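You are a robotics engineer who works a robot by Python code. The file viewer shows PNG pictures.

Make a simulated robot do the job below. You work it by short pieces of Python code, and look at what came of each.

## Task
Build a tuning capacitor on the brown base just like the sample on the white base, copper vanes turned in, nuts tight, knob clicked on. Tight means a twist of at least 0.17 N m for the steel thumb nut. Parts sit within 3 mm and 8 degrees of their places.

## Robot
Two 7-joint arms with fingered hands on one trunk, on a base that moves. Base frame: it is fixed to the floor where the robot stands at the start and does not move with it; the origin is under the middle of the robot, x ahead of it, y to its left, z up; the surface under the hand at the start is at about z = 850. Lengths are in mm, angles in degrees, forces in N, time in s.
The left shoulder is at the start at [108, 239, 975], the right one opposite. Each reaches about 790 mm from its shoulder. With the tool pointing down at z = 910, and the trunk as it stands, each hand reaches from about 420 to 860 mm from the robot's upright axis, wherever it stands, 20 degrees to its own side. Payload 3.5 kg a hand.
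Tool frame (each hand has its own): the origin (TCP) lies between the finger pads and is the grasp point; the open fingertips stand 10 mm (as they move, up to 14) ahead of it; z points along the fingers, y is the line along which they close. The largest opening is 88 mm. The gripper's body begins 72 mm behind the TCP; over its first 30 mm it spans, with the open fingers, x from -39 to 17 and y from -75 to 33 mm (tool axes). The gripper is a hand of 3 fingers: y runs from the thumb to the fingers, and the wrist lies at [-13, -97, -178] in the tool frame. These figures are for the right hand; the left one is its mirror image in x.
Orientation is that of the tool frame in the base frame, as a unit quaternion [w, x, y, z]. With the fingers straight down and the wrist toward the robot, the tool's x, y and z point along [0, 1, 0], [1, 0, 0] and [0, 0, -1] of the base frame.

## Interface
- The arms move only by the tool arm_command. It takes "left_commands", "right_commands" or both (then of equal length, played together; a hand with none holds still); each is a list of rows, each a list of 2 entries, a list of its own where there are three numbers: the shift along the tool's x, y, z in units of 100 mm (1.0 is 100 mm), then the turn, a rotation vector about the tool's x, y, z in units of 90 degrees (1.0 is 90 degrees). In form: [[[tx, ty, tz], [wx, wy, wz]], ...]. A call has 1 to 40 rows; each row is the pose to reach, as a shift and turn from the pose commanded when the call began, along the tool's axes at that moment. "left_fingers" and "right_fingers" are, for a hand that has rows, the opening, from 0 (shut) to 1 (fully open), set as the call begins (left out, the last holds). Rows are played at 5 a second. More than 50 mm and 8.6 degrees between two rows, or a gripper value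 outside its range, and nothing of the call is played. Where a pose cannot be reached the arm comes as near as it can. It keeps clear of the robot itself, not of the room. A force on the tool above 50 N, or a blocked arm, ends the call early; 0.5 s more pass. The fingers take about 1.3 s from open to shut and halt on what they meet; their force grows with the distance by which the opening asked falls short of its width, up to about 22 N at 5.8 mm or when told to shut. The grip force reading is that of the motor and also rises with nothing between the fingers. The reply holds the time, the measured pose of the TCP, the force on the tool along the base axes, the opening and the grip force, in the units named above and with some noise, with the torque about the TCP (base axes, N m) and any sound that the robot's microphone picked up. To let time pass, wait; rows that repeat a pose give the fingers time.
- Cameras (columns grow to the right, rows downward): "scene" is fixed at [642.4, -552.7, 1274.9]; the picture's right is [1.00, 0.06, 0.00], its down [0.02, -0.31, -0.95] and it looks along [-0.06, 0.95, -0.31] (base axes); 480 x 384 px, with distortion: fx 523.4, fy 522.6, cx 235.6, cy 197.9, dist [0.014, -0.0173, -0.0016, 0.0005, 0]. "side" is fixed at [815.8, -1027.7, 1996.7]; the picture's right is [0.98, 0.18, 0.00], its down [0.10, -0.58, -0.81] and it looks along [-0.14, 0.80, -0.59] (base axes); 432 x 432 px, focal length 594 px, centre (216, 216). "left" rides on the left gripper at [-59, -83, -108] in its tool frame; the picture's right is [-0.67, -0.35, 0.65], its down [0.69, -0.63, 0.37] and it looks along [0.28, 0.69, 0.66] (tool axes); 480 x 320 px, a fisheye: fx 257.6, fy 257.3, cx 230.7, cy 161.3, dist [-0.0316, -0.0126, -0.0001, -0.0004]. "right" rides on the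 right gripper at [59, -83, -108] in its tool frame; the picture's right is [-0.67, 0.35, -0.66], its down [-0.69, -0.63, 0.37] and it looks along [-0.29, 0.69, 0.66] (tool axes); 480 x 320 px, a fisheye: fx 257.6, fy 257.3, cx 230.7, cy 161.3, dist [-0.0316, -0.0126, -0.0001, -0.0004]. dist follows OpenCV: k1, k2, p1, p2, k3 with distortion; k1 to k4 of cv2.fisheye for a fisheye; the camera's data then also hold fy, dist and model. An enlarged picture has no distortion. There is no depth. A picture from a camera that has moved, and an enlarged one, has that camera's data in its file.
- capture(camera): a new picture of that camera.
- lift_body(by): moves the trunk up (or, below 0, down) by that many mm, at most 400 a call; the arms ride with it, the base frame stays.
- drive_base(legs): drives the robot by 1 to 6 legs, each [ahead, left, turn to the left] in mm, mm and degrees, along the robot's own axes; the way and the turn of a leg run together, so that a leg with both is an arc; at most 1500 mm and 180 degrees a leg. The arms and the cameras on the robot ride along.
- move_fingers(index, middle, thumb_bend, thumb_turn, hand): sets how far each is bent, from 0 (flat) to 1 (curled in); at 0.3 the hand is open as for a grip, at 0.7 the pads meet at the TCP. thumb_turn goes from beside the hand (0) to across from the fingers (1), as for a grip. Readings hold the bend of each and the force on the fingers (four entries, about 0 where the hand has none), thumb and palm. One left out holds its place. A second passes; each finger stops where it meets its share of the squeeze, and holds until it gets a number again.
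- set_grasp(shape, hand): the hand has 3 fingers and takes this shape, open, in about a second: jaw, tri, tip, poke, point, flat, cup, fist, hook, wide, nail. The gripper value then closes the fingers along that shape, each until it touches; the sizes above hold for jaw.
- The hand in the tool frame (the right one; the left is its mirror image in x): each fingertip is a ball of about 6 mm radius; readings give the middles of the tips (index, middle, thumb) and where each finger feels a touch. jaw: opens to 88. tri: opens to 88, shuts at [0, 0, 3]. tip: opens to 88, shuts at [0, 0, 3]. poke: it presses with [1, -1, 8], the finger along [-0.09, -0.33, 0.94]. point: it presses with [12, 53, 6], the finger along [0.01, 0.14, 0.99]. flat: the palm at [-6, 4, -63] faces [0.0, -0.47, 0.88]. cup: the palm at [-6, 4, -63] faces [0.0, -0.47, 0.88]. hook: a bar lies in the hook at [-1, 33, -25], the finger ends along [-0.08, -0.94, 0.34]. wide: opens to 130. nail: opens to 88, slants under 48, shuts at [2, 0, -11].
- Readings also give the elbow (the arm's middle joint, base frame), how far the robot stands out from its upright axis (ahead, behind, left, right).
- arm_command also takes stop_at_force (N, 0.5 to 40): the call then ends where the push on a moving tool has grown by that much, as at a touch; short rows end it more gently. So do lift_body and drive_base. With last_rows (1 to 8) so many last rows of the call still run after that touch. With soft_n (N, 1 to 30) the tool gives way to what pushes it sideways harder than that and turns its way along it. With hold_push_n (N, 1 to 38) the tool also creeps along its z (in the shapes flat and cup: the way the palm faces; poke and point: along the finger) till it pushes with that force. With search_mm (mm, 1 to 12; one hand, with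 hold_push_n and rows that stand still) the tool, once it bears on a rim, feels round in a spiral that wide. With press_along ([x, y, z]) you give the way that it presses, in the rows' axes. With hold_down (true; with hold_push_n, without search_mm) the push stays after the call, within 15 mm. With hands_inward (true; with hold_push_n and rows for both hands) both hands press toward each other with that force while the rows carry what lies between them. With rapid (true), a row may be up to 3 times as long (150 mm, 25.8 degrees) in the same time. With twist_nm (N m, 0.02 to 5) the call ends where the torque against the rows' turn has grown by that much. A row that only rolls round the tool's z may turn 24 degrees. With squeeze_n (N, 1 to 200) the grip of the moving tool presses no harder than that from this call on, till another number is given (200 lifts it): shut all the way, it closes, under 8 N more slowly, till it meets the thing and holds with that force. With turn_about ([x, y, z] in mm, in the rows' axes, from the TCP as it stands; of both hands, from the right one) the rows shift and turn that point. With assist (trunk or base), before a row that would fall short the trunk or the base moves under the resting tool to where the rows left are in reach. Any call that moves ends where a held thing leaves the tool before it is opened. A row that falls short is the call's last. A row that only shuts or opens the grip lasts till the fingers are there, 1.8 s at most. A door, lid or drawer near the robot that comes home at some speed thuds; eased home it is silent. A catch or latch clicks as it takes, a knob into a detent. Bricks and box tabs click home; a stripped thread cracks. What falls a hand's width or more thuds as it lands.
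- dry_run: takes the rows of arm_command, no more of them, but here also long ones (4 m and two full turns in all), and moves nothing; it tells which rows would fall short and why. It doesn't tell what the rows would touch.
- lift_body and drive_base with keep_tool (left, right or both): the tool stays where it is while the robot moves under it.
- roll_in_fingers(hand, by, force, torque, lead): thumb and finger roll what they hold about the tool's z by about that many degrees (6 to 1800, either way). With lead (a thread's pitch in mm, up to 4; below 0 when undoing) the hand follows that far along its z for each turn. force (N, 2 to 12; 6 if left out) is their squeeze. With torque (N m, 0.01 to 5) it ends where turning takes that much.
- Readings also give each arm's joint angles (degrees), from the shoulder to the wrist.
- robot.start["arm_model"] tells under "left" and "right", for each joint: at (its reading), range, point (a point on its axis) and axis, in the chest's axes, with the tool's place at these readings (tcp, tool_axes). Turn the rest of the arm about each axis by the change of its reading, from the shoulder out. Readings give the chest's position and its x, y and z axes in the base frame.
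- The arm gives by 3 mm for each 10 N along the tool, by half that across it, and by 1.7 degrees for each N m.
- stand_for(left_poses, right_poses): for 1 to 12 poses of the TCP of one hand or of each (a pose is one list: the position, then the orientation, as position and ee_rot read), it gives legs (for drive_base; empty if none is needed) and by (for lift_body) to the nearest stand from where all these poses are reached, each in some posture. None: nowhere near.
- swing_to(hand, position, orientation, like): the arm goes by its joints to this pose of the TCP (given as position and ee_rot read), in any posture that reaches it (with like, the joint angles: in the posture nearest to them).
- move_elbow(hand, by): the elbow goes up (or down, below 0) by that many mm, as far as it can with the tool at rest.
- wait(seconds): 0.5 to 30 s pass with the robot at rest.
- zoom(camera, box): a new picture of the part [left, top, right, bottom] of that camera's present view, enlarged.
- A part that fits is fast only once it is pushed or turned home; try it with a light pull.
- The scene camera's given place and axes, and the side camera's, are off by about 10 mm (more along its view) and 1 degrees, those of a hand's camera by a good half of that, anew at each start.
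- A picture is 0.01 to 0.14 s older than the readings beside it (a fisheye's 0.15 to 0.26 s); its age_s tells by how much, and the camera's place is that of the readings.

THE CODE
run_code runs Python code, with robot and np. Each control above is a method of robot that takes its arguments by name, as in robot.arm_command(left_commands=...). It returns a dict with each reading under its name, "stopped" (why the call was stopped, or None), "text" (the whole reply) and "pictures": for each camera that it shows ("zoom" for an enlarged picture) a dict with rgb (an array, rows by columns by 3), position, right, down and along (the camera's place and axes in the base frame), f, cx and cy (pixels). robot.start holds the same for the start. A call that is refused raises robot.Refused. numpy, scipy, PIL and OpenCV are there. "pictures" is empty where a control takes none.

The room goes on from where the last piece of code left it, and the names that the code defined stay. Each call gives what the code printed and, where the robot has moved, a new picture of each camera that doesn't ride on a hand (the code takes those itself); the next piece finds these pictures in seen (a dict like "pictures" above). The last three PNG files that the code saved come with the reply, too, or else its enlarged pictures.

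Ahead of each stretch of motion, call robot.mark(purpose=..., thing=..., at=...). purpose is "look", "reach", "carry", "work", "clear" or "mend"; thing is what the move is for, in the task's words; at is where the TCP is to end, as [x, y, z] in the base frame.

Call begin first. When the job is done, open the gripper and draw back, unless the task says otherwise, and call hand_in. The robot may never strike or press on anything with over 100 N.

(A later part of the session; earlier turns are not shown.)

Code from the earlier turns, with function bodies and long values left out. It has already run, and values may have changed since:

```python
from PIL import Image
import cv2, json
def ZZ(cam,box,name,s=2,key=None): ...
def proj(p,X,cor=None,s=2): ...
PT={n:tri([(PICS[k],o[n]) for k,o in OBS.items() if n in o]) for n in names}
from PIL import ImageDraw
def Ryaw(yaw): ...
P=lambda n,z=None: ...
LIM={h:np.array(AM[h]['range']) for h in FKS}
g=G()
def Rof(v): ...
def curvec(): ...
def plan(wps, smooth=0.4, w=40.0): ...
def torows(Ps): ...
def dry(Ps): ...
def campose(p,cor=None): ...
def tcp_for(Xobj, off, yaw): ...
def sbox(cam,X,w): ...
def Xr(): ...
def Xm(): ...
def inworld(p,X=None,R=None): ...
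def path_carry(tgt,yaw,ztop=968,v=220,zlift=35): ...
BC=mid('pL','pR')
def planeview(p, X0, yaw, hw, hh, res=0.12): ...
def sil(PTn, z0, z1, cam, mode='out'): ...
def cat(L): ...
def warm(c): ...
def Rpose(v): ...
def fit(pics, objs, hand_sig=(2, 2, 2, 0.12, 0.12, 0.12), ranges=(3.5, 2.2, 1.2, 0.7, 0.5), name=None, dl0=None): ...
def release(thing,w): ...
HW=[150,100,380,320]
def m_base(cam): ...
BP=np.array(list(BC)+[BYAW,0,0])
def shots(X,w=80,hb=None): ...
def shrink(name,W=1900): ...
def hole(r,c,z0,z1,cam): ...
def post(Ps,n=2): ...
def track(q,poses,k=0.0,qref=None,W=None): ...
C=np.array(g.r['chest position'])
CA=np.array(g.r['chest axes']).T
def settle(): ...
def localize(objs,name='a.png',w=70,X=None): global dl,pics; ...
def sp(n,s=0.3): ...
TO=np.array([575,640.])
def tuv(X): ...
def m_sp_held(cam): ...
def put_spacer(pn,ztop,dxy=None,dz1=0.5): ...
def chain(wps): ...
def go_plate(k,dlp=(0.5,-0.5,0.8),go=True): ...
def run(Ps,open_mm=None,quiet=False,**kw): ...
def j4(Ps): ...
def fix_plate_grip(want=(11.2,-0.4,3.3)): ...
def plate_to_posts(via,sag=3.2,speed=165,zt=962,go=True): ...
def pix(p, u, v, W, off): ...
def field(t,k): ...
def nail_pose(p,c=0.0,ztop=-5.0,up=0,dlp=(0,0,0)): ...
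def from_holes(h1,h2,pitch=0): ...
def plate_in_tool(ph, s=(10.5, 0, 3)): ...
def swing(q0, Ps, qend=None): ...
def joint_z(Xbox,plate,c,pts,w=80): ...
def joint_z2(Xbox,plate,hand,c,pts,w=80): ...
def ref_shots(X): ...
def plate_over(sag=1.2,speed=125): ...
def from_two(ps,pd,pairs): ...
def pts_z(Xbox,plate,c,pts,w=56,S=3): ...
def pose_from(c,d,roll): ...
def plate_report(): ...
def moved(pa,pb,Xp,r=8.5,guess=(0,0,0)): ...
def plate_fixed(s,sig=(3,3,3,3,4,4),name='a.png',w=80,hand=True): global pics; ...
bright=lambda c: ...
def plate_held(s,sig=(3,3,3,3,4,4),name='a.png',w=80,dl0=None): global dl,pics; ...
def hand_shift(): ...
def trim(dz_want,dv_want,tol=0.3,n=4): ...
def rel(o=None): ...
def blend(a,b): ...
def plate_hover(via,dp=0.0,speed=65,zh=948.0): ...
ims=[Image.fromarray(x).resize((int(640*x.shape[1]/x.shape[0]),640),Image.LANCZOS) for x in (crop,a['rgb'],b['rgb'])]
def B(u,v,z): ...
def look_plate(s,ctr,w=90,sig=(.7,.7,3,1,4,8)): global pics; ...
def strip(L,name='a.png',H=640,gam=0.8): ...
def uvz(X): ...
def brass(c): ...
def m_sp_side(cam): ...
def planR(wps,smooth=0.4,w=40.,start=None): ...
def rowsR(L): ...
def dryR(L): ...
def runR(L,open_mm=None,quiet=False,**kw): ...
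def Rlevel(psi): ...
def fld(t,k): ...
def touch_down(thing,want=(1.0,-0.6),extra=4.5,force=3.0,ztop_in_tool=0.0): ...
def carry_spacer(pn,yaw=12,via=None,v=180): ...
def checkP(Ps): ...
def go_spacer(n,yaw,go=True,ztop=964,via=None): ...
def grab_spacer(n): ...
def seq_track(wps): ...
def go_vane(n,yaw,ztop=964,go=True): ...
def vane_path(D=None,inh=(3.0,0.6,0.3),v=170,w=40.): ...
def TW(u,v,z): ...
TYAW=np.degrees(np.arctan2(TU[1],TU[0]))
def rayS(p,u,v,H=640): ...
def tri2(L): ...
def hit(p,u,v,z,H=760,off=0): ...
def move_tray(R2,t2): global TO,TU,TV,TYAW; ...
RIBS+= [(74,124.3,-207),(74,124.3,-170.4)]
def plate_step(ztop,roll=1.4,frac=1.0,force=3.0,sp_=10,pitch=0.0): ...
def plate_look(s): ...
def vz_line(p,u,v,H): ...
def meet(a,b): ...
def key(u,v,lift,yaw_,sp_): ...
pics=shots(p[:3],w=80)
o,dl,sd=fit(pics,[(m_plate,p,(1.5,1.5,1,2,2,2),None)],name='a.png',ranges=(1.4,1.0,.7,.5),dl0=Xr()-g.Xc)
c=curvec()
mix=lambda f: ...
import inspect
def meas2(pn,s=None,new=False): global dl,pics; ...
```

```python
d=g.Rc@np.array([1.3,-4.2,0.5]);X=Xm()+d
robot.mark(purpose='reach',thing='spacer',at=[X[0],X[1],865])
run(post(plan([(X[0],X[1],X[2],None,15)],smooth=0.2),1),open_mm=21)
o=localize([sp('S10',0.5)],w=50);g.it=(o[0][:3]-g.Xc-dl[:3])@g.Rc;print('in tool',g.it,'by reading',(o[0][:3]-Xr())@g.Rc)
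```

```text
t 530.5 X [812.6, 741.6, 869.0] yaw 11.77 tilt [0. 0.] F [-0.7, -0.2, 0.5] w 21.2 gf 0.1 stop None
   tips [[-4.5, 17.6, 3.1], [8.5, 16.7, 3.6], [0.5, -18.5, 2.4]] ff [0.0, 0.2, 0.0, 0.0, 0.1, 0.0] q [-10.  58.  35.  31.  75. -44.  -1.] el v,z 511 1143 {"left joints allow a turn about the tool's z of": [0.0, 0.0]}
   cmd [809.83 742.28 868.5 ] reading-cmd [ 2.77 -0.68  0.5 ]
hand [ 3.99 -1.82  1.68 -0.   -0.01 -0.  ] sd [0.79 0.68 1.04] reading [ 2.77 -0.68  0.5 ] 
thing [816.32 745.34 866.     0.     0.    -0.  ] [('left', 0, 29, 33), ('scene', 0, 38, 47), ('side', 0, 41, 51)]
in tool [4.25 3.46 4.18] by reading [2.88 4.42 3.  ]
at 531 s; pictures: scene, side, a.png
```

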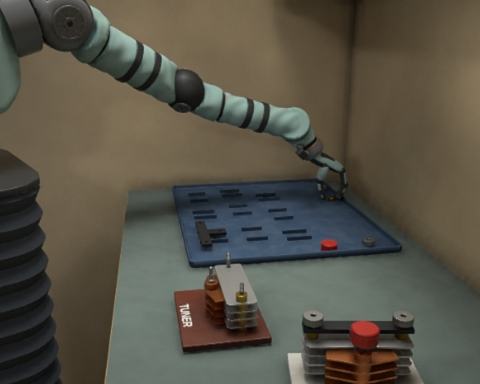

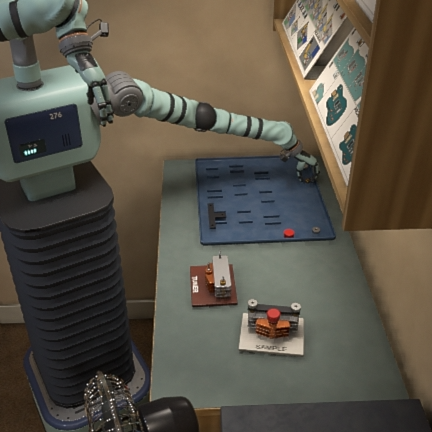

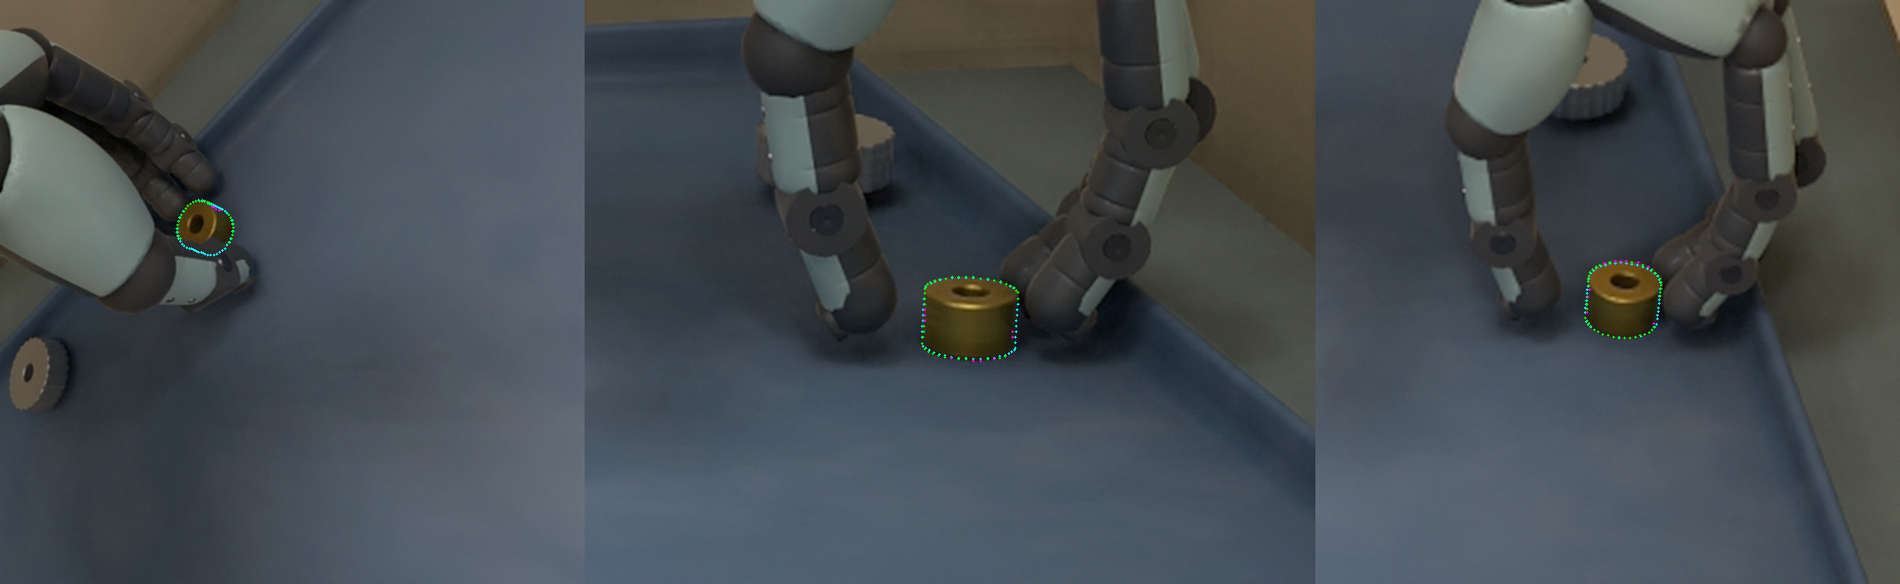

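```python
def carry_spacer(pn,yaw=12,via=None,v=180):
    T=np.array(g.r['left_fingertips']);g.inh=np.array([3.6,(T[:2,1].mean()+T[2,1])/2+0.5,0.0])
    g.Xc=Xr()+[0.3,-0.8,-0.5]
    tgt=tcp_for(P(pn,951),g.inh,yaw)-np.array([0.0,1.5,0.5])
    Ps=path_carry(tgt,yaw,ztop=964,v=v)
    t=dry(Ps);J=j4(Ps).max();print(len(Ps),t.split('\n')[0],J)
    if not t.startswith('every row') or J>139: print(t);return None
    robot.mark(purpose='carry',thing='spacer',at=list(tgt))
    r=run(Ps)
    if r['stopped']: return None
    return meas2(pn,new=True,s=list(Xr()+g.Rc@[4.3,0,-0.5])+[0,0,0])
g.it=np.array([3.4,-0.1,3.8])
if grab_spacer('S10'): carry_spacer('pL')
```

```text
t 532.1 X [815.4, 743.6, 867.9] yaw 11.77 tilt [-0.14 -0.18] F [-0.1, 0.2, 1.9] w 21.2 gf 0.1 stop stopped in row 5 (left hand): the force on the tool changed by as much as was asked; the commanded pose now lies on the row's line, as far along as the tool got
   tips [[-4.5, 17.6, 3.1], [9.6, 15.8, 3.1], [0.5, -18.5, 2.4]] ff [0.0, 1.5, 0.0, 0.1, 0.0, 0.0] q [ -8.  59.  35.  28.  75. -43.  -4.] el v,z 503 1145 {'left_touch': [None, [8.5, 27.5, 1.1], None], "left joints allow a turn about the tool's z of": [0.0, 0.0], 'stopped in row 5 (left hand)': "the force on the tool changed by as much as was asked; the commanded pose now lies on the row's line, as far along as the tool got"}
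   cmd [815.4 743.6 867.9] reading-cmd [ 5.58 -1.14  7.7 ]
t 533.4 X [813.8, 744.1, 865.7] yaw 11.77 tilt [-0.16 -0.02] F [-0.6, 0.4, 0.7] w 10.6 gf 6.8 stop None
   tips [[-5.0, 8.5, 3.0], [10.0, 11.5, 3.7], [-1.5, -10.5, 1.9]] ff [3.3, 3.2, 0.0, 0.0, 6.2, 0.1] q [ -8.  59.  35.  28.  76. -43.  -4.] el v,z 503 1145 {'left_mean force': [-0.04, 0.16, 0.67], 'left_touch': [[-1.1, 6.0, 2.7], [8.1, 7.7, 2.8], [0.8, -6.8, 1.7]], 'right_mean force': [-0.12, 0.04, -0.12], "left joints allow a turn about the tool's z of": [0.0, 0.0]}
   cmd [809.82 744.74 866.9 ] reading-cmd [ 3.98 -0.64 -1.2 ]
24 every row is in reach 123.0
t 538.9 X [591.3, 226.0, 953.5] yaw 11.77 tilt [-0.16 -0.02] F [0.3, 1.0, -0.2] w 7.6 gf 6.8 stop None
   tips [[-5.1, 7.3, 3.6], [8.9, 11.7, 2.5], [0.2, -10.1, 3.3]] ff [2.5, 5.6, 0.0, 0.0, 5.2, 0.1] q [   7.   24.   -8.  120.   43. -142.  123.] el v,z 368 1011 {'left_mean force': [-0.12, 0.4, -0.18], 'left_touch': [[-1.0, 5.5, 3.2], [8.1, 7.9, 2.6], [0.1, -6.1, 2.4]], 'right_mean force': [-0.02, 0.02, 0.14], "left joints allow a turn about the tool's z of": [340.0, -60.0]}
   cmd [594.73 222.79 950.5 ] reading-cmd [-3.43  3.21  3.  ]
spacer [590.43 226.87 954.85   0.    -1.33   0.64] sd [0.14 0.42 0.29 0.01 1.02 1.23] 
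base [ 0.05  0.01 -0.03  0.04 -0.   -0.  ] [('scene', 0, 6, 7), ('scene', 1, 28, 28), ('side', 0, 30, 36), ('side', 1, 45, 48)] 
in tool (reading) [ 1.04 -0.67 -1.35] post-bottom [ 3.91  1.23 -8.56]
at 539 s; pictures: scene, side, a.png
```

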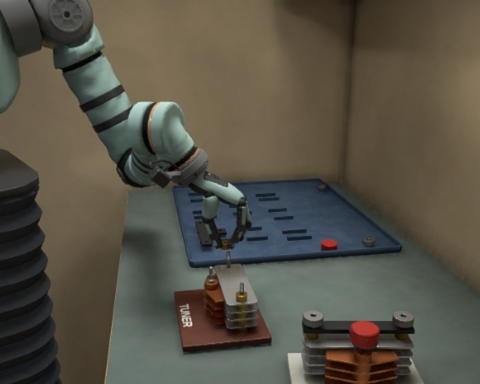

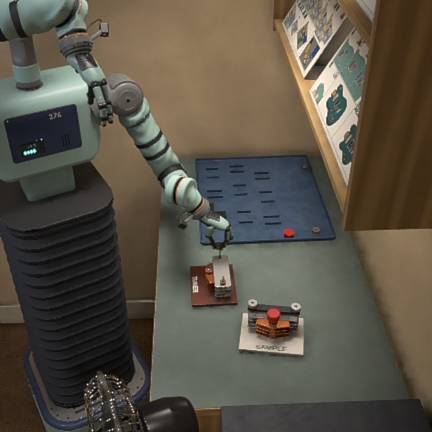

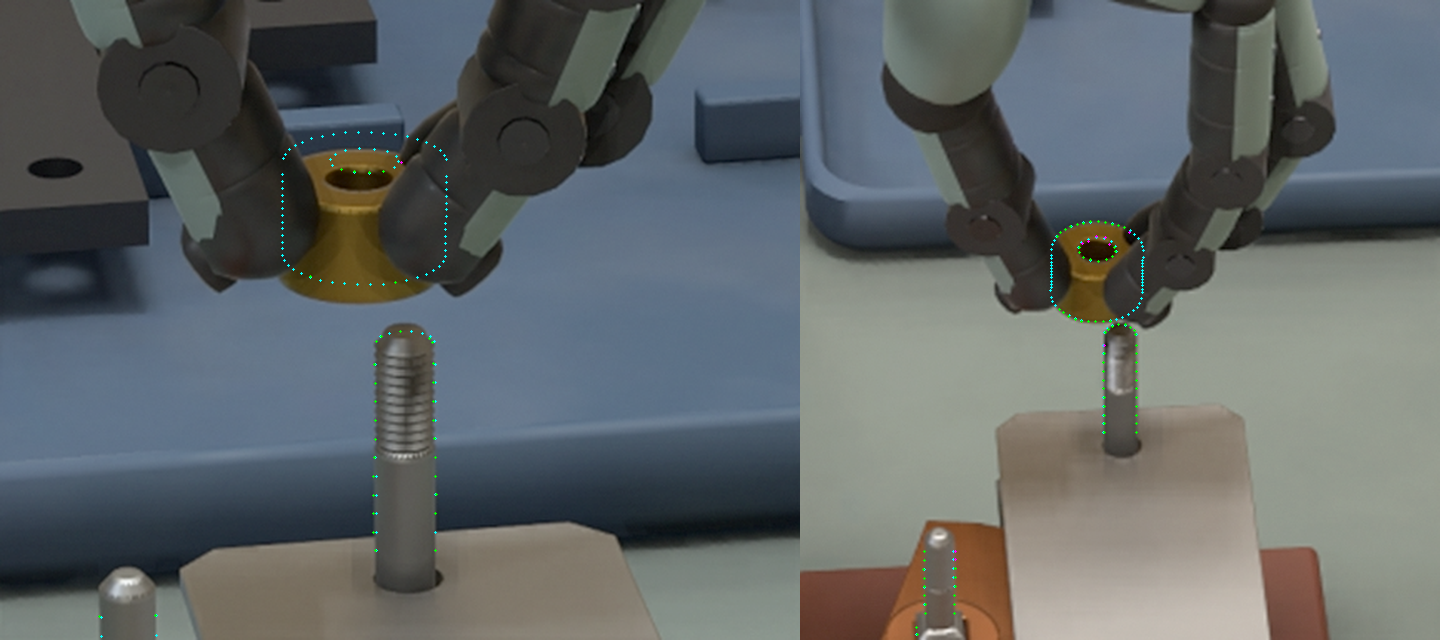

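```python
meas2('pL',s=[589.8,231,951.2,0,0,0])
```

```text
spacer [589.56 231.36 951.02   0.    -0.32   0.4 ] sd [0.11 0.28 0.16 0.01 0.69 1.14] 
base [ 0.05  0.01 -0.03  0.04 -0.   -0.  ] [('scene', 0, 29, 34), ('scene', 1, 28, 28), ('side', 0, 30, 35), ('side', 1, 45, 48)] 
in tool (reading) [ 5.61 -0.59  2.48] post-bottom [ 4.73 -3.44 -4.72]
at 539 s; pictures: a.png
```

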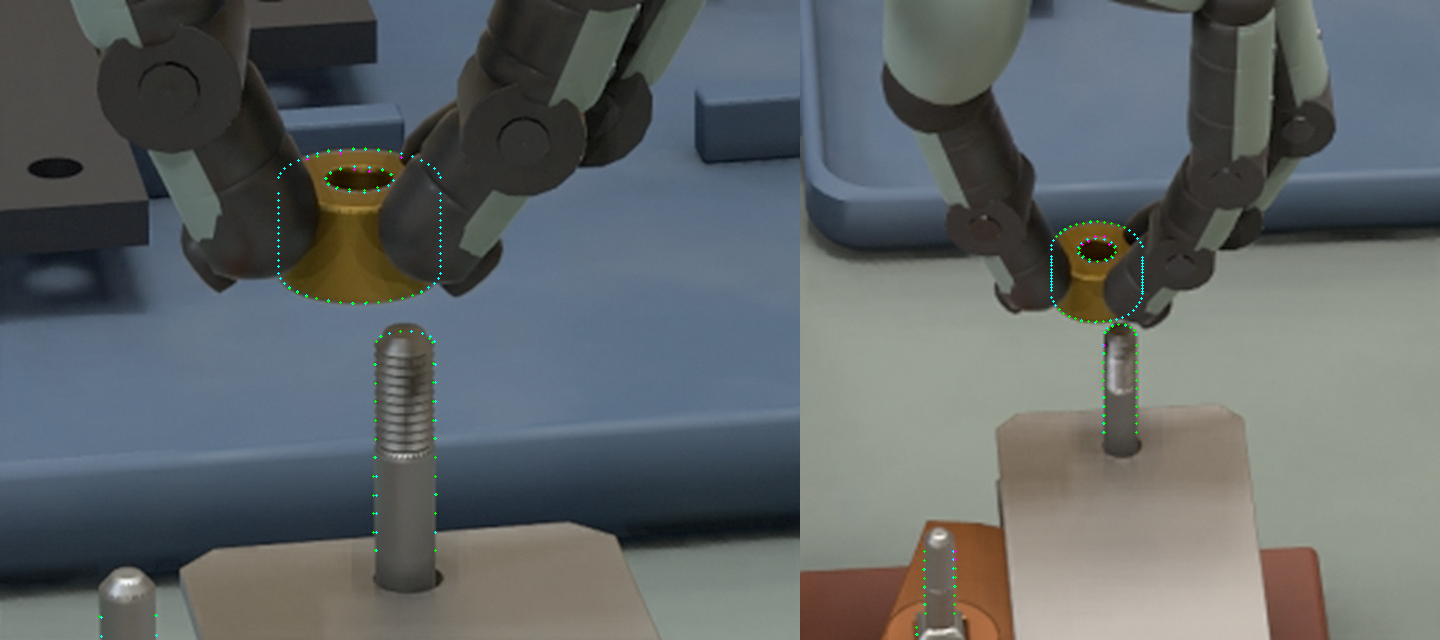

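```python
print(put_spacer('pL',921.4))
```

```text
t 541.6 X [595.4, 222.4, 923.8] yaw 11.77 tilt [0. 0.] F [0.5, 0.3, 0.1] w 7.6 gf 6.9 stop None
   tips [[-5.1, 7.3, 3.6], [8.9, 11.7, 2.5], [0.2, -10.1, 3.3]] ff [2.4, 5.6, 0.1, 0.1, 5.5, 0.0] q [   6.   28.  -12.  116.   41. -133.  124.] el v,z 378 1020 {'left_touch': [[-1.0, 6.2, 2.6], [8.0, 8.1, 2.5], [1.6, -5.5, 3.5]], "left joints allow a turn about the tool's z of": [330.0, -70.0]}
   cmd [599.44 219.33 921.18] reading-cmd [-4.04  3.07  2.62]
zend 921.1838849426323
True
at 542 s; pictures: scene, side, a.png
```

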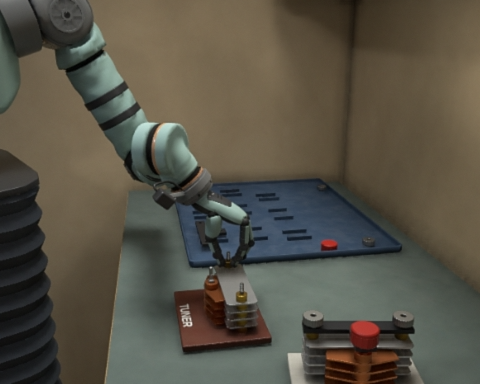

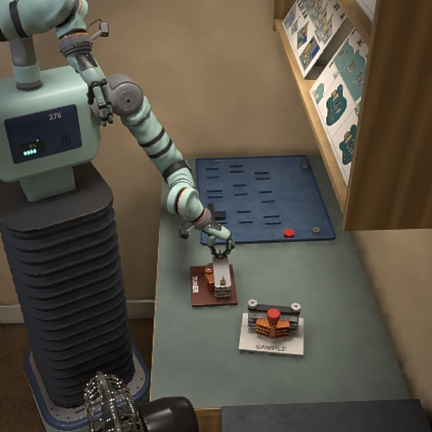

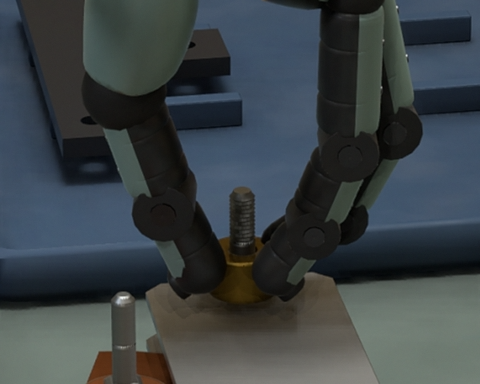

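```python
release('spacer',27)
g.Xc=Xr()+[0.3,-0.8,-0.5]
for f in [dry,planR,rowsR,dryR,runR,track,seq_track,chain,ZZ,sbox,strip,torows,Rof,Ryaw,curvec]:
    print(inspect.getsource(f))
a=ZZ('scene',sbox('scene',np.array([535,480,870]),90),None);b=ZZ('side',sbox('side',np.array([535,480,870]),70),None)
c=ZZ('scene',sbox('scene',np.array([765,20,925]),150),None);d=ZZ('side',sbox('side',np.array([765,20,925]),90),None)
ims=[cv2.resize(p['rgb'],(int(p['rgb'].shape[1]*500/p['rgb'].shape[0]),500)) for p in (a,b,c,d)]
Image.fromarray((255*(np.hstack(ims)/255.)**0.7).astype(np.uint8)).save('a.png')
```

```text
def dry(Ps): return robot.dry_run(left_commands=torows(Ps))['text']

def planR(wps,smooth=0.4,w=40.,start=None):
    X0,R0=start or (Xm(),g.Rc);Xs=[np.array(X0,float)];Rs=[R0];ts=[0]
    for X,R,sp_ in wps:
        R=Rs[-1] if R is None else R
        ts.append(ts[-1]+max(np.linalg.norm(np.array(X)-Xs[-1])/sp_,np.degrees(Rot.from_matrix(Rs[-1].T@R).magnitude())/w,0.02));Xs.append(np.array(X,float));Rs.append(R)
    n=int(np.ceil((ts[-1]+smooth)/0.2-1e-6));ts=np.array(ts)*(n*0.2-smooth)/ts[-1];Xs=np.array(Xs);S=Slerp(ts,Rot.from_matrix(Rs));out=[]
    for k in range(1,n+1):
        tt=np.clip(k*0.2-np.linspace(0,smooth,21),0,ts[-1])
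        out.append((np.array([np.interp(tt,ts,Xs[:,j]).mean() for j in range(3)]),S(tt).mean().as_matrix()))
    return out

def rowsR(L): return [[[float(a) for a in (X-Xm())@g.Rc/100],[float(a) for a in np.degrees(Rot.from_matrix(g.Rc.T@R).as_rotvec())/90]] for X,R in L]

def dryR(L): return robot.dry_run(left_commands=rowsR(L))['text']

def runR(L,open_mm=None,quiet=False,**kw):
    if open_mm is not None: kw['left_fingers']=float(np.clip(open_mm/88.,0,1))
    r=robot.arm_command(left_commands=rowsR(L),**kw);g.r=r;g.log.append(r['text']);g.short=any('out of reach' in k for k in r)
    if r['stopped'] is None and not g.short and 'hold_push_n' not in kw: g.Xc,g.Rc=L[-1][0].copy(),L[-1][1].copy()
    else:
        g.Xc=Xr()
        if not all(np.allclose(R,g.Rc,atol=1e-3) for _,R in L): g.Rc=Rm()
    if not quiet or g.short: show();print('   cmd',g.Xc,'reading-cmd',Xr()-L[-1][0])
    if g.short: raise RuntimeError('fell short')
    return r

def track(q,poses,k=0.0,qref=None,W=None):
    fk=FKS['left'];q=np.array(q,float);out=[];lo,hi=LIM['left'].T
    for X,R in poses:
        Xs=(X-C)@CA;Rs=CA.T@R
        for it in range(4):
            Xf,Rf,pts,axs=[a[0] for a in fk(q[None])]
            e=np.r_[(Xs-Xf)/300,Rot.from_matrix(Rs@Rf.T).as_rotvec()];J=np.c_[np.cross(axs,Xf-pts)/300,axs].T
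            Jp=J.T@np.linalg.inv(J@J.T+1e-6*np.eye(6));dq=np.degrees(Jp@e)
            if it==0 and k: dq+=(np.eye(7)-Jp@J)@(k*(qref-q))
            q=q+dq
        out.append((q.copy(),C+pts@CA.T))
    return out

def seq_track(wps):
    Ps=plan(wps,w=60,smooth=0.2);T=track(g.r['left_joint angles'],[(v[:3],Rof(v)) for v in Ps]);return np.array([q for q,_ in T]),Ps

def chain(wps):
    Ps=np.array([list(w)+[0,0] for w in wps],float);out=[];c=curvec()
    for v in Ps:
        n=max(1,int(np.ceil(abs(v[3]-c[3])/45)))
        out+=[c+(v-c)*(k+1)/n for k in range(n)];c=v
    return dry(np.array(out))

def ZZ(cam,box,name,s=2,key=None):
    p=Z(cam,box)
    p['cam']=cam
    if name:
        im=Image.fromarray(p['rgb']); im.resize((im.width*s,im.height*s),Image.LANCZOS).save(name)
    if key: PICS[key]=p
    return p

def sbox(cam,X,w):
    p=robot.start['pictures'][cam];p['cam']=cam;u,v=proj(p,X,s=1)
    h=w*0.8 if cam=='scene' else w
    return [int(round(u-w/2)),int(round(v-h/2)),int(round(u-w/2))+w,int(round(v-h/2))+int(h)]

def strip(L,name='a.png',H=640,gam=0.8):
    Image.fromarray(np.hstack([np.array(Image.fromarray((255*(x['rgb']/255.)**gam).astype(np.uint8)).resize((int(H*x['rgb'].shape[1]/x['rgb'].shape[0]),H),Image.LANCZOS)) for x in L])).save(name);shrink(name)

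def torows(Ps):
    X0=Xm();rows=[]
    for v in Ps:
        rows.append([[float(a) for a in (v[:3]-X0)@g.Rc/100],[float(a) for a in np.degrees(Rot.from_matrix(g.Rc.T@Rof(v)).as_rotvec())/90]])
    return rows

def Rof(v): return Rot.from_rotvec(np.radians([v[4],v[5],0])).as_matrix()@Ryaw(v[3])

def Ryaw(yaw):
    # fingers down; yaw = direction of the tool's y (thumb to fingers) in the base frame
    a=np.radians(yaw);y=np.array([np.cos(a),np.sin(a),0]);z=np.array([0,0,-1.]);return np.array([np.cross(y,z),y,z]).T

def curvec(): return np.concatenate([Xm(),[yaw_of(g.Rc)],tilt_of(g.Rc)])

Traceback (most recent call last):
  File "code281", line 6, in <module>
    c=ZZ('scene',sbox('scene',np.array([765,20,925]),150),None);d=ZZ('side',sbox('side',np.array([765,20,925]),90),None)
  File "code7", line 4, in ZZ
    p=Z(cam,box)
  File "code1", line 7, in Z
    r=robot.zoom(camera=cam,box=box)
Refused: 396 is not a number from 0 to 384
at 543 s; pictures: scene, side, 1378_zoom.png, 1379_zoom.png
```

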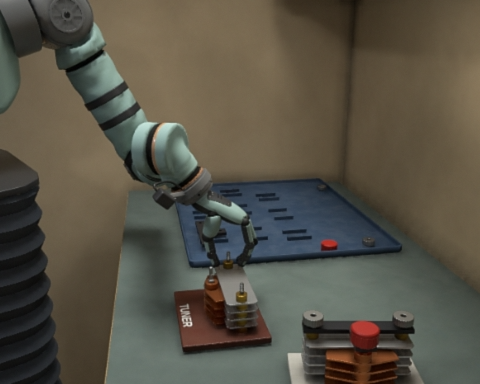

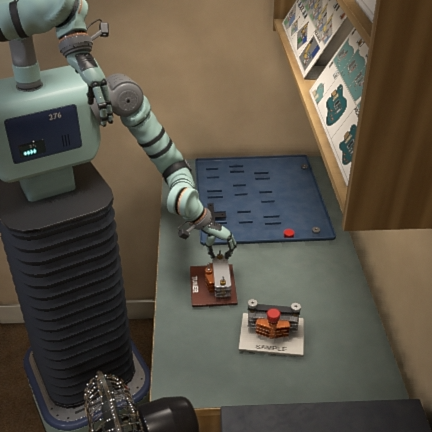

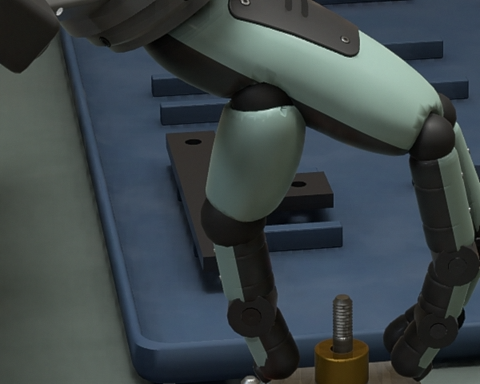

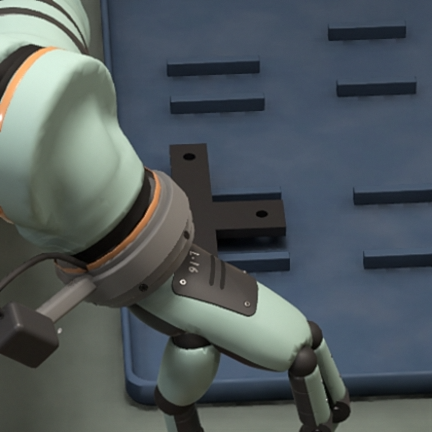

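```python
print(LIM['left'].T, g.r['left_joint angles'],C,CA,g.r['chest position'])
G=np.array([525,478,875.]);Pl=np.array([*BC[:2],935.])
def short(t): 
    return ' | '.join(t.split('\n')[:4])[:420]
for name,X,ys in [('bridge',G,[13,60,103,150,193,-30,-77,-120,-167,-257]),('place',Pl,[14,55,104,-45,-76,-120,-166,-256])]:
    for y in ys:
        t=chain([(*Xm()[:2],965,12),(X[0],X[1],965 if name=='place' else 910,12+(y-12)*0.5),(*X,y)])
        print(name,y,short(t))
```

```text
[[ -66.  -23. -147.    2. -164. -164. -172.]
 [ 170.  147.  147.  144.  164.  164.  172.]] [6.4, 27.6, -12.0, 115.6, 40.7, -133.0, 123.7] [  67.   315.6 1289.7] [[ 0.64  0.77  0.02]
 [-0.77  0.64 -0.02]
 [-0.02 -0.    1.  ]] [67.1, 315.3, 1286.7]
bridge 13 every row is in reach | left fingertips at the last pose, as now bent (base frame): [[546.0, 478.0, 871.0], [543.0, 492.0, 870.0], [507.0, 474.0, 871.0]]
bridge 60 every row is in reach | left fingertips at the last pose, as now bent (base frame): [[541.0, 492.0, 871.0], [529.0, 500.0, 870.0], [517.0, 461.0, 871.0]]
bridge 103 every row is in reach | left fingertips at the last pose, as now bent (base frame): [[527.0, 498.0, 871.0], [514.0, 495.0, 870.0], [531.0, 459.0, 871.0]]
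bridge 150 left hand would fall short: row 5 (row 5: the arm would meet the robot's body; short by 16.0 mm and 31.0 degrees; another posture of the arm reaches the last pose; with assist the robot looks for a place from which the rows are in reach) | left fingertips at the last pose, as now bent (base frame): [[513.0, 493.0, 871.0], [506.0, 480.0, 870.0], [544.0, 468.0, 871.0]]
bridge 193 left hand would fall short: row 5, 6, 7 (row 5: the arm would meet the robot's body; short by 8.0 mm and 20.0 degrees; another posture of the arm reaches the last pose; with assist the robot looks for a place from which the rows are in reach) | left fingertips at the last pose, as now bent (base frame): [[507.0, 479.0, 871.0], [510.0, 466.0, 870.0], [546.0, 483.0, 871.0]]
bridge -30 every row is in reach | left fingertips at the last pose, as now bent (base frame): [[541.0, 465.0, 871.0], [548.0, 477.0, 870.0], [509.0, 489.0, 871.0]]
bridge -77 every row is in reach | left fingertips at the last pose, as now bent (base frame): [[526.0, 459.0, 871.0], [540.0, 462.0, 870.0], [522.0, 498.0, 871.0]]
bridge -120 every row is in reach | left fingertips at the last pose, as now bent (base frame): [[513.0, 465.0, 871.0], [525.0, 458.0, 870.0], [537.0, 496.0, 871.0]]
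bridge -167 every row is in reach | left fingertips at the last pose, as now bent (base frame): [[507.0, 479.0, 871.0], [510.0, 466.0, 870.0], [546.0, 483.0, 871.0]]
bridge -257 left hand would fall short: row 6, 7 (row 6: the arm would meet the robot's body; short by 1.0 mm and 26.0 degrees; another posture of the arm reaches the last pose; with assist the robot looks for a place from which the rows are in reach) | left fingertips at the last pose, as now bent (base frame): [[527.0, 498.0, 871.0], [514.0, 495.0, 870.0], [531.0, 459.0, 871.0]]
place 14 every row is in reach | left fingertips at the last pose, as now bent (base frame): [[627.0, 175.0, 931.0], [623.0, 189.0, 930.0], [587.0, 171.0, 931.0]]
place 55 every row is in reach | left fingertips at the last pose, as now bent (base frame): [[622.0, 188.0, 931.0], [611.0, 197.0, 930.0], [595.0, 160.0, 931.0]]
place 104 left hand would fall short: row 5 (row 5: the arm would meet the robot's body; short by 8.0 mm and 13.0 degrees; another posture of the arm reaches the last pose; with assist the robot looks for a place from which the rows are in reach) | left fingertips at the last pose, as now bent (base frame): [[607.0, 195.0, 931.0], [594.0, 192.0, 930.0], [612.0, 156.0, 931.0]]
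place -45 every row is in reach | left fingertips at the last pose, as now bent (base frame): [[617.0, 159.0, 931.0], [627.0, 169.0, 930.0], [593.0, 190.0, 931.0]]
place -76 every row is in reach | left fingertips at the last pose, as now bent (base frame): [[606.0, 156.0, 931.0], [620.0, 159.0, 930.0], [602.0, 195.0, 931.0]]
place -120 every row is in reach | left fingertips at the last pose, as now bent (base frame): [[593.0, 162.0, 931.0], [605.0, 155.0, 930.0], [617.0, 193.0, 931.0]]
place -166 every row is in reach | left fingertips at the last pose, as now bent (base frame): [[587.0, 176.0, 931.0], [591.0, 163.0, 930.0], [626.0, 181.0, 931.0]]
place -256 left hand would fall short: row 6, 7 (row 6: the arm would meet the robot's body; short by 2.0 mm and 57.0 degrees; another posture of the arm reaches the last pose; with assist the robot looks for a place from which the rows are in reach) | left fingertips at the last pose, as now bent (base frame): [[607.0, 195.0, 931.0], [594.0, 192.0, 930.0], [612.0, 156.0, 931.0]]
at 543 s; pictures: scene, side
```

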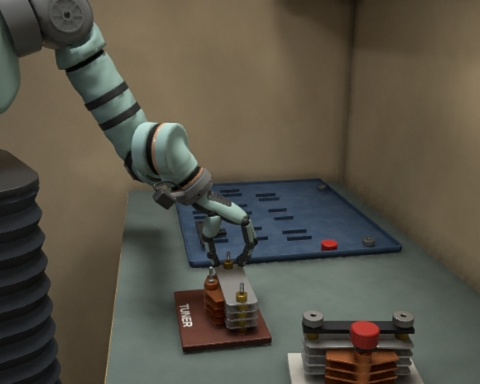

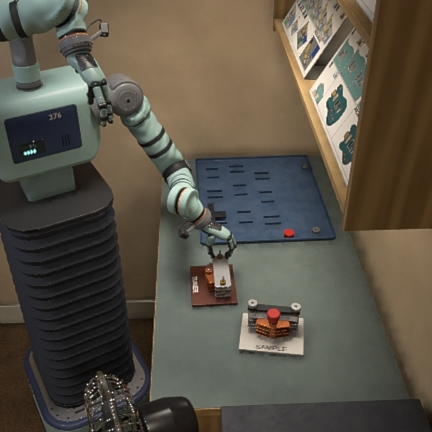

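```python
print(RIBS,TO,TYAW,[ (k,tuv(PT[k]).round(1)) for k in ['Bf','Bn','Bs','K','N1','N2']],HW)
```

```text
[(-10.5, 33.2, 17), (-10.5, 33.2, -39), (71.7, 123, 90.5), (71.7, 123, 53.5), (-102, -51, -13), (-102, -51, -50), (-14, 37, 105.5), (-14, 37, 142.5), (-10.5, 33.2, -141), (-10.5, 33.2, -197), (-105, -48, -138), (-105, -48, -196), (np.float64(76.00242888135283), np.float64(120.00242888135283), np.float64(-85.96347482631873)), (np.float64(76.00242888135283), np.float64(120.00242888135283), np.float64(-29.963474826318723)), (np.float64(-98.39520592928932), np.float64(-54.39520592928932), np.float64(75.58121120274511)), (np.float64(-98.39520592928932), np.float64(-54.39520592928932), np.float64(131.58121120274512)), (74, 124.3, -207), (74, 124.3, -170.4)] [577.23 659.96] 13.188261458961502 [('Bf', array([ -94.9, -112.1])), ('Bn', array([ -94.7, -219.7])), ('Bs', array([ -59.8, -165.7])), ('K', array([ 136.8, -277.2])), ('N1', array([ 226.8, -258. ])), ('N2', array([256.9, 118.5]))] [150, 100, 380, 320]
at 543 s; pictures: none, as the robot has not moved
```

```python
def polyline(Vs,step=2.5,marg=1.0):
    Pp=[];Tt=[]
    for a,b in zip(Vs,np.roll(Vs,-1,0)):
        L=np.linalg.norm(b-a);n=max(1,int((L-2*marg)/step));s=np.linspace(marg,L-marg,n+1)
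        Pp.append(a+(b-a)*s[:,None]/L);Tt.append(np.tile((b-a)/L,(n+1,1)))
    return np.vstack(Pp),np.vstack(Tt)
def mk_bridge(hw=10,hl=66.3,sw=12,sl=47,th=6):
    BO=polyline(np.array([[hw,-hl],[hw,hl],[-hw,hl],[-hw,sw],[-sl,sw],[-sl,-sw],[-hw,-sw],[-hw,-hl]],float))
    def m(cam): return cat([sil(BO,-th+0.1,-0.1,cam),hole(3.3,(0,53.8),-2,-0.1,cam),hole(3.3,(0,-53.8),-2,-0.1,cam),hole(3.0,(-34.93,0),-2,-0.1,cam)])
    return m
m_bridge=mk_bridge()
BR=np.array([*((PT['Bf']+PT['Bn'])/2),TYAW-180,0,0]);print(BR)
pics=[ZZ('scene',sbox('scene',np.array([535,480,870]),80),None),ZZ('side',sbox('side',np.array([535,480,870]),70),None)]
o,_,sd=fit(pics,[(m_bridge,BR,(1,1,.2,1,.1,.1),None)],name='a.png',ranges=(2,1.2,.7,.5));print(o[0],sd[6:],g.fitinfo)
pv=planeview(pics[1],TW(-95,-166,864.8),TYAW+90,70,90,res=0.25)
Image.fromarray((255*(pv/255.)**0.7).astype(np.uint8)).save('b.png')
```

```text
[ 522.78  476.78  870.89 -166.81    0.      0.  ]
[ 523.74  476.68  870.69 -166.42   -0.04   -0.  ] [0.06 0.27 0.14 0.07 0.07 0.09] [('scene', 0, 122, 131), ('side', 0, 130, 146)]
at 543 s; pictures: a.png, b.png
```

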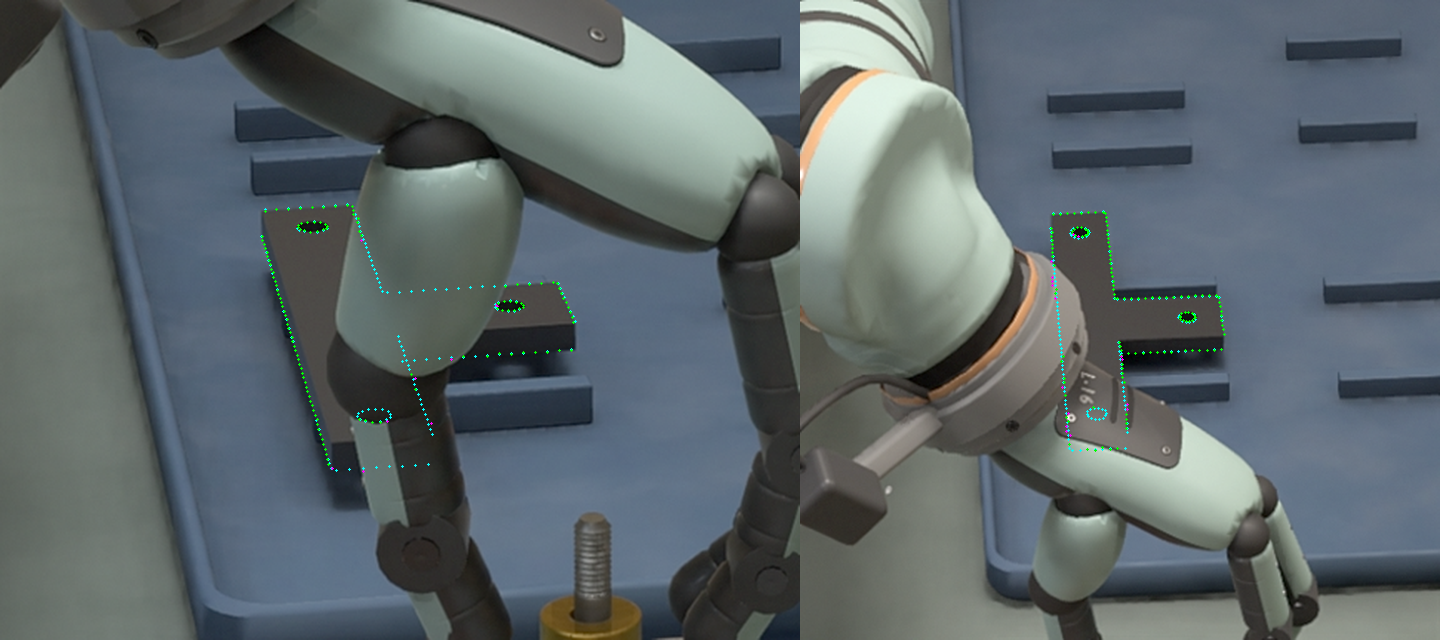

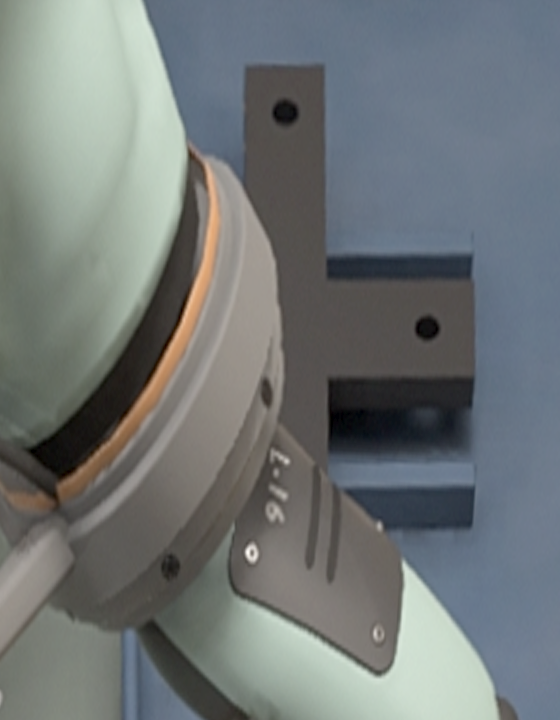

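```python
BR=o[0].copy();RB=Rpose(BR);yb=BR[3]
Gc=BR[:3]+RB@[-18.5,0,0];tg=tcp_for(Gc,(1.0,-0.7,0),yb);tg[2]=877
X=Xm()
Ps=post(plan([(X[0],X[1],960,None,130),(590,330,960,-50,200),(tg[0]+10,tg[1]-15,925,yb+20,200),(tg[0],tg[1],900,yb,80),(*tg,yb,60)],w=41),1)
print(tg,checkP(Ps))
T=track(g.r['left_joint angles'],[(v[:3],Rof(v)) for v in Ps])
for v,(q,p) in list(zip(Ps,T))[::2]: print(v[:4].round(),q.round(),'el',p[3].round(),'wr',p[5].round())
```

```text
29 every row is in reach j4 max 130 j6 min -138 j7 max 124 el v max 578 end [-23.  74.  -9.  95. 134. -95. -99.]
[540.81 481.83 877.  ] True
[596. 222. 930.  12.] [   7.   27.  -11.  115.   41. -134.  124.] el [ 413.  474. 1022.] wr [ 498.  214. 1108.]
[595. 230. 958.   7.] [   6.   28.   -8.  121.   46. -138.  119.] el [ 417.  483. 1025.] wr [ 498.  230. 1136.]
[594. 257. 960.  -8.] [  -1.   43.   -9.  127.   49. -118.  106.] el [ 441.  554. 1064.] wr [ 500.  283. 1138.]
[592. 284. 960. -24.] [-11.  55.  -5. 130.  49. -94.  87.] el [ 447.  615. 1113.] wr [ 509.  335. 1138.]
[591. 312. 960. -40.] [-22.  64.   1. 129.  52. -70.  65.] el [ 443.  658. 1164.] wr [ 525.  384. 1138.]
[588. 338. 958. -56.] [-33.  73.   6. 126.  60. -48.  40.] el [ 443.  681. 1218.] wr [ 543.  425. 1136.]
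[581. 360. 952. -71.] [-42.  86.   5. 121.  76. -26.   8.] el [ 463.  677. 1284.] wr [ 562.  456. 1130.]
[575. 383. 946. -87.] [-45.  87.   7. 115. 116. -28. -42.] el [ 461.  679. 1293.] wr [ 583.  480. 1124.]
[ 568.  405.  941. -103.] [-42.  80.   9. 110. 128. -48. -60.] el [ 445.  689. 1262.] wr [ 603.  497. 1119.]
[ 562.  428.  935. -119.] [-40.  78.   8. 105. 136. -64. -72.] el [ 445.  688. 1252.] wr [ 620.  506. 1113.]
[ 556.  450.  929. -135.] [-37.  79.   6. 102. 140. -76. -83.] el [ 451.  683. 1248.] wr [ 633.  510. 1107.]
[ 549.  470.  919. -151.] [-33.  79.   1.  99. 141. -87. -91.] el [ 459.  676. 1243.] wr [ 639.  506. 1097.]
[ 542.  480.  900. -164.] [-27.  78.  -5.  98. 137. -94. -98.] el [ 465.  667. 1228.] wr [ 639.  494. 1077.]
[ 541.  482.  880. -166.] [-24.  75.  -8.  95. 135. -95. -99.] el [ 464.  662. 1211.] wr [ 638.  492. 1058.]
[ 541.  482.  877. -166.] [-23.  74.  -9.  95. 134. -95. -99.] el [ 464.  662. 1208.] wr [ 638.  492. 1055.]
at 543 s; pictures: scene, side
```

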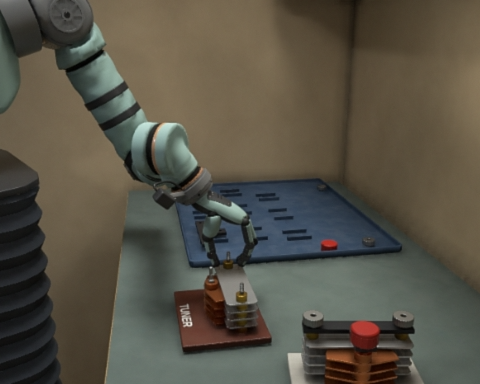

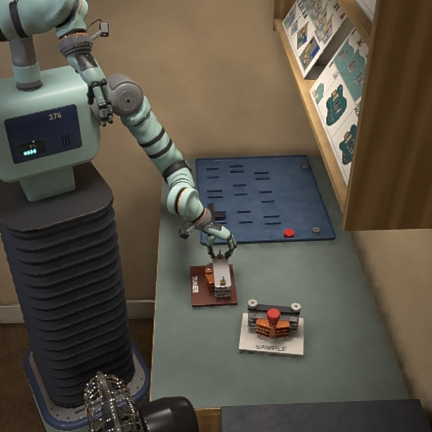

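```python
Pb=np.array([*B(-18.5,0,948)[:3]])
t=chain([(X[0],X[1],960,12),(590,330,960,-50),(tg[0]+10,tg[1]-15,925,yb+20),(*tg,yb),(tg[0],tg[1],910,yb),(590,330,960,-60),(Pb[0],Pb[1],962,14),(*Pb,14),(Pb[0],Pb[1],925,14)])
print(short(t))
if t.startswith('every row'):
    robot.mark(purpose='reach',thing='bridge',at=list(tg))
    # rise clear of the post and spacer before the jaw widens much
    r=run(Ps,open_mm=69)
    pics=shots(BR[:3],w=80)
    o,dl,sd=fit(pics,[(m_bridge,BR,(.5,.5,.2,.3,.1,.1),None)],name='a.png',dl0=Xr()-g.Xc,hand_sig=(3,3,3,.15,.15,.15));shrink('a.png')
    print(o[0],dl,sd[:3],g.fitinfo,'reading',Xr()-g.Xc)
```

```text
every row is in reach | left fingertips at the last pose, as now bent (base frame): [[609.0, 171.0, 921.0], [605.0, 185.0, 920.0], [569.0, 167.0, 921.0]]
t 549.2 X [541.3, 482.5, 876.0] yaw -166.68 tilt [-0.34  0.12] F [-0.3, -0.5, -0.5] w 70.3 gf 0.1 stop None
   tips [[-4.6, 41.0, 3.8], [9.3, 39.8, 3.6], [-0.3, -41.4, 3.4]] ff [0.1, 0.0, 0.1, 0.1, 0.0, 0.0] q [-25.  73.  -6.  95. 134. -97. -98.] el v,z 550 1201 {"left joints allow a turn about the tool's z of": [150.0, -100.0]}
   cmd [540.81 481.83 877.  ] reading-cmd [ 0.49  0.67 -1.  ]
[ 523.78  476.89  870.55 -166.39   -0.06    0.01] [ 1.87  1.28  2.22 -0.11 -0.02 -0.1 ] [0.24 0.28 0.31] [('left', 0, 117, 129), ('scene', 0, 183, 185), ('side', 0, 176, 188)] reading [ 0.49  0.67 -1.  ]
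at 549 s; pictures: scene, side, a.png
```

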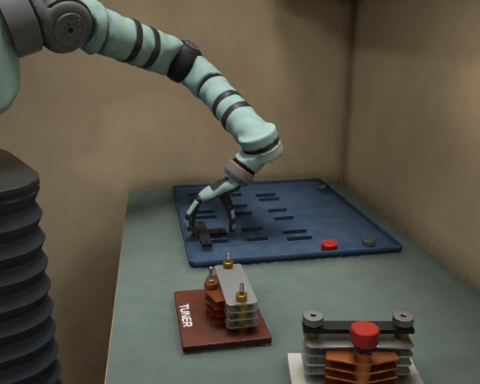

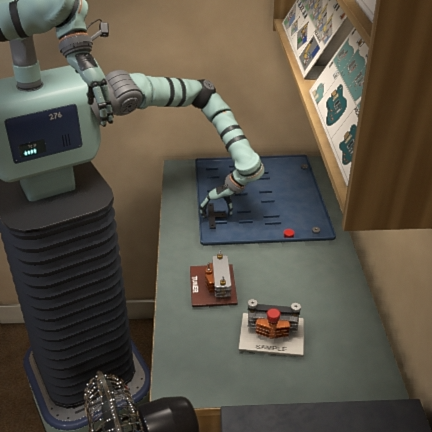

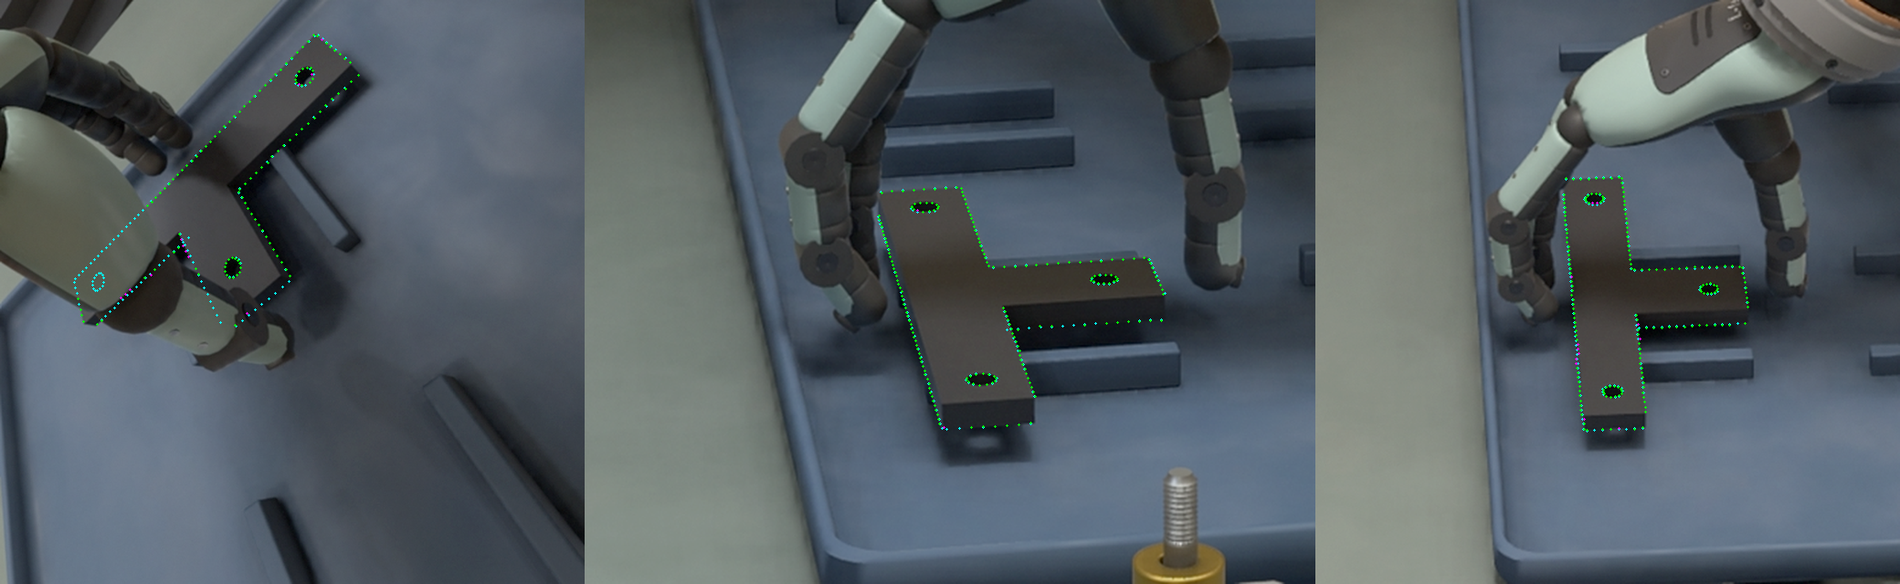

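```python
def tipview(X=None,w=60,name='a.png',extra=()):
    X=Xr() if X is None else X
    T=X+np.array(g.r['left_fingertips'])@g.Rc.T;out=[]
    for cam,ww in (('scene',w),('side',int(w*0.8))):
        p=ZZ(cam,sbox(cam,X,ww),None);S=700/p['rgb'].shape[0]
        im=Image.fromarray((255*(p['rgb']/255.)**0.6).astype(np.uint8));im=im.resize((int(im.width*S),700),Image.LANCZOS);d=ImageDraw.Draw(im)
        o_,Rc_=campose(p)
        for t in T:
            u,v=proj(p,t,s=S);r_=6*p['f']*S/((t-o_)@Rc_[:,2]);d.ellipse([u-r_,v-r_,u+r_,v+r_],outline=(0,255,255));d.ellipse([u-1,v-1,u+1,v+1],fill=(0,255,255))
        for t in extra:
            u,v=proj(p,np.array(t),s=S);d.ellipse([u-2,v-2,u+2,v+2],fill=(255,0,255))
        out.append(np.array(im))
    Image.fromarray(np.hstack(out)).save(name);shrink(name)
BR=o[0].copy()
tipview(g.Xc+[0.5,0.7,0])
```

```text
at 549 s; pictures: a.png
```

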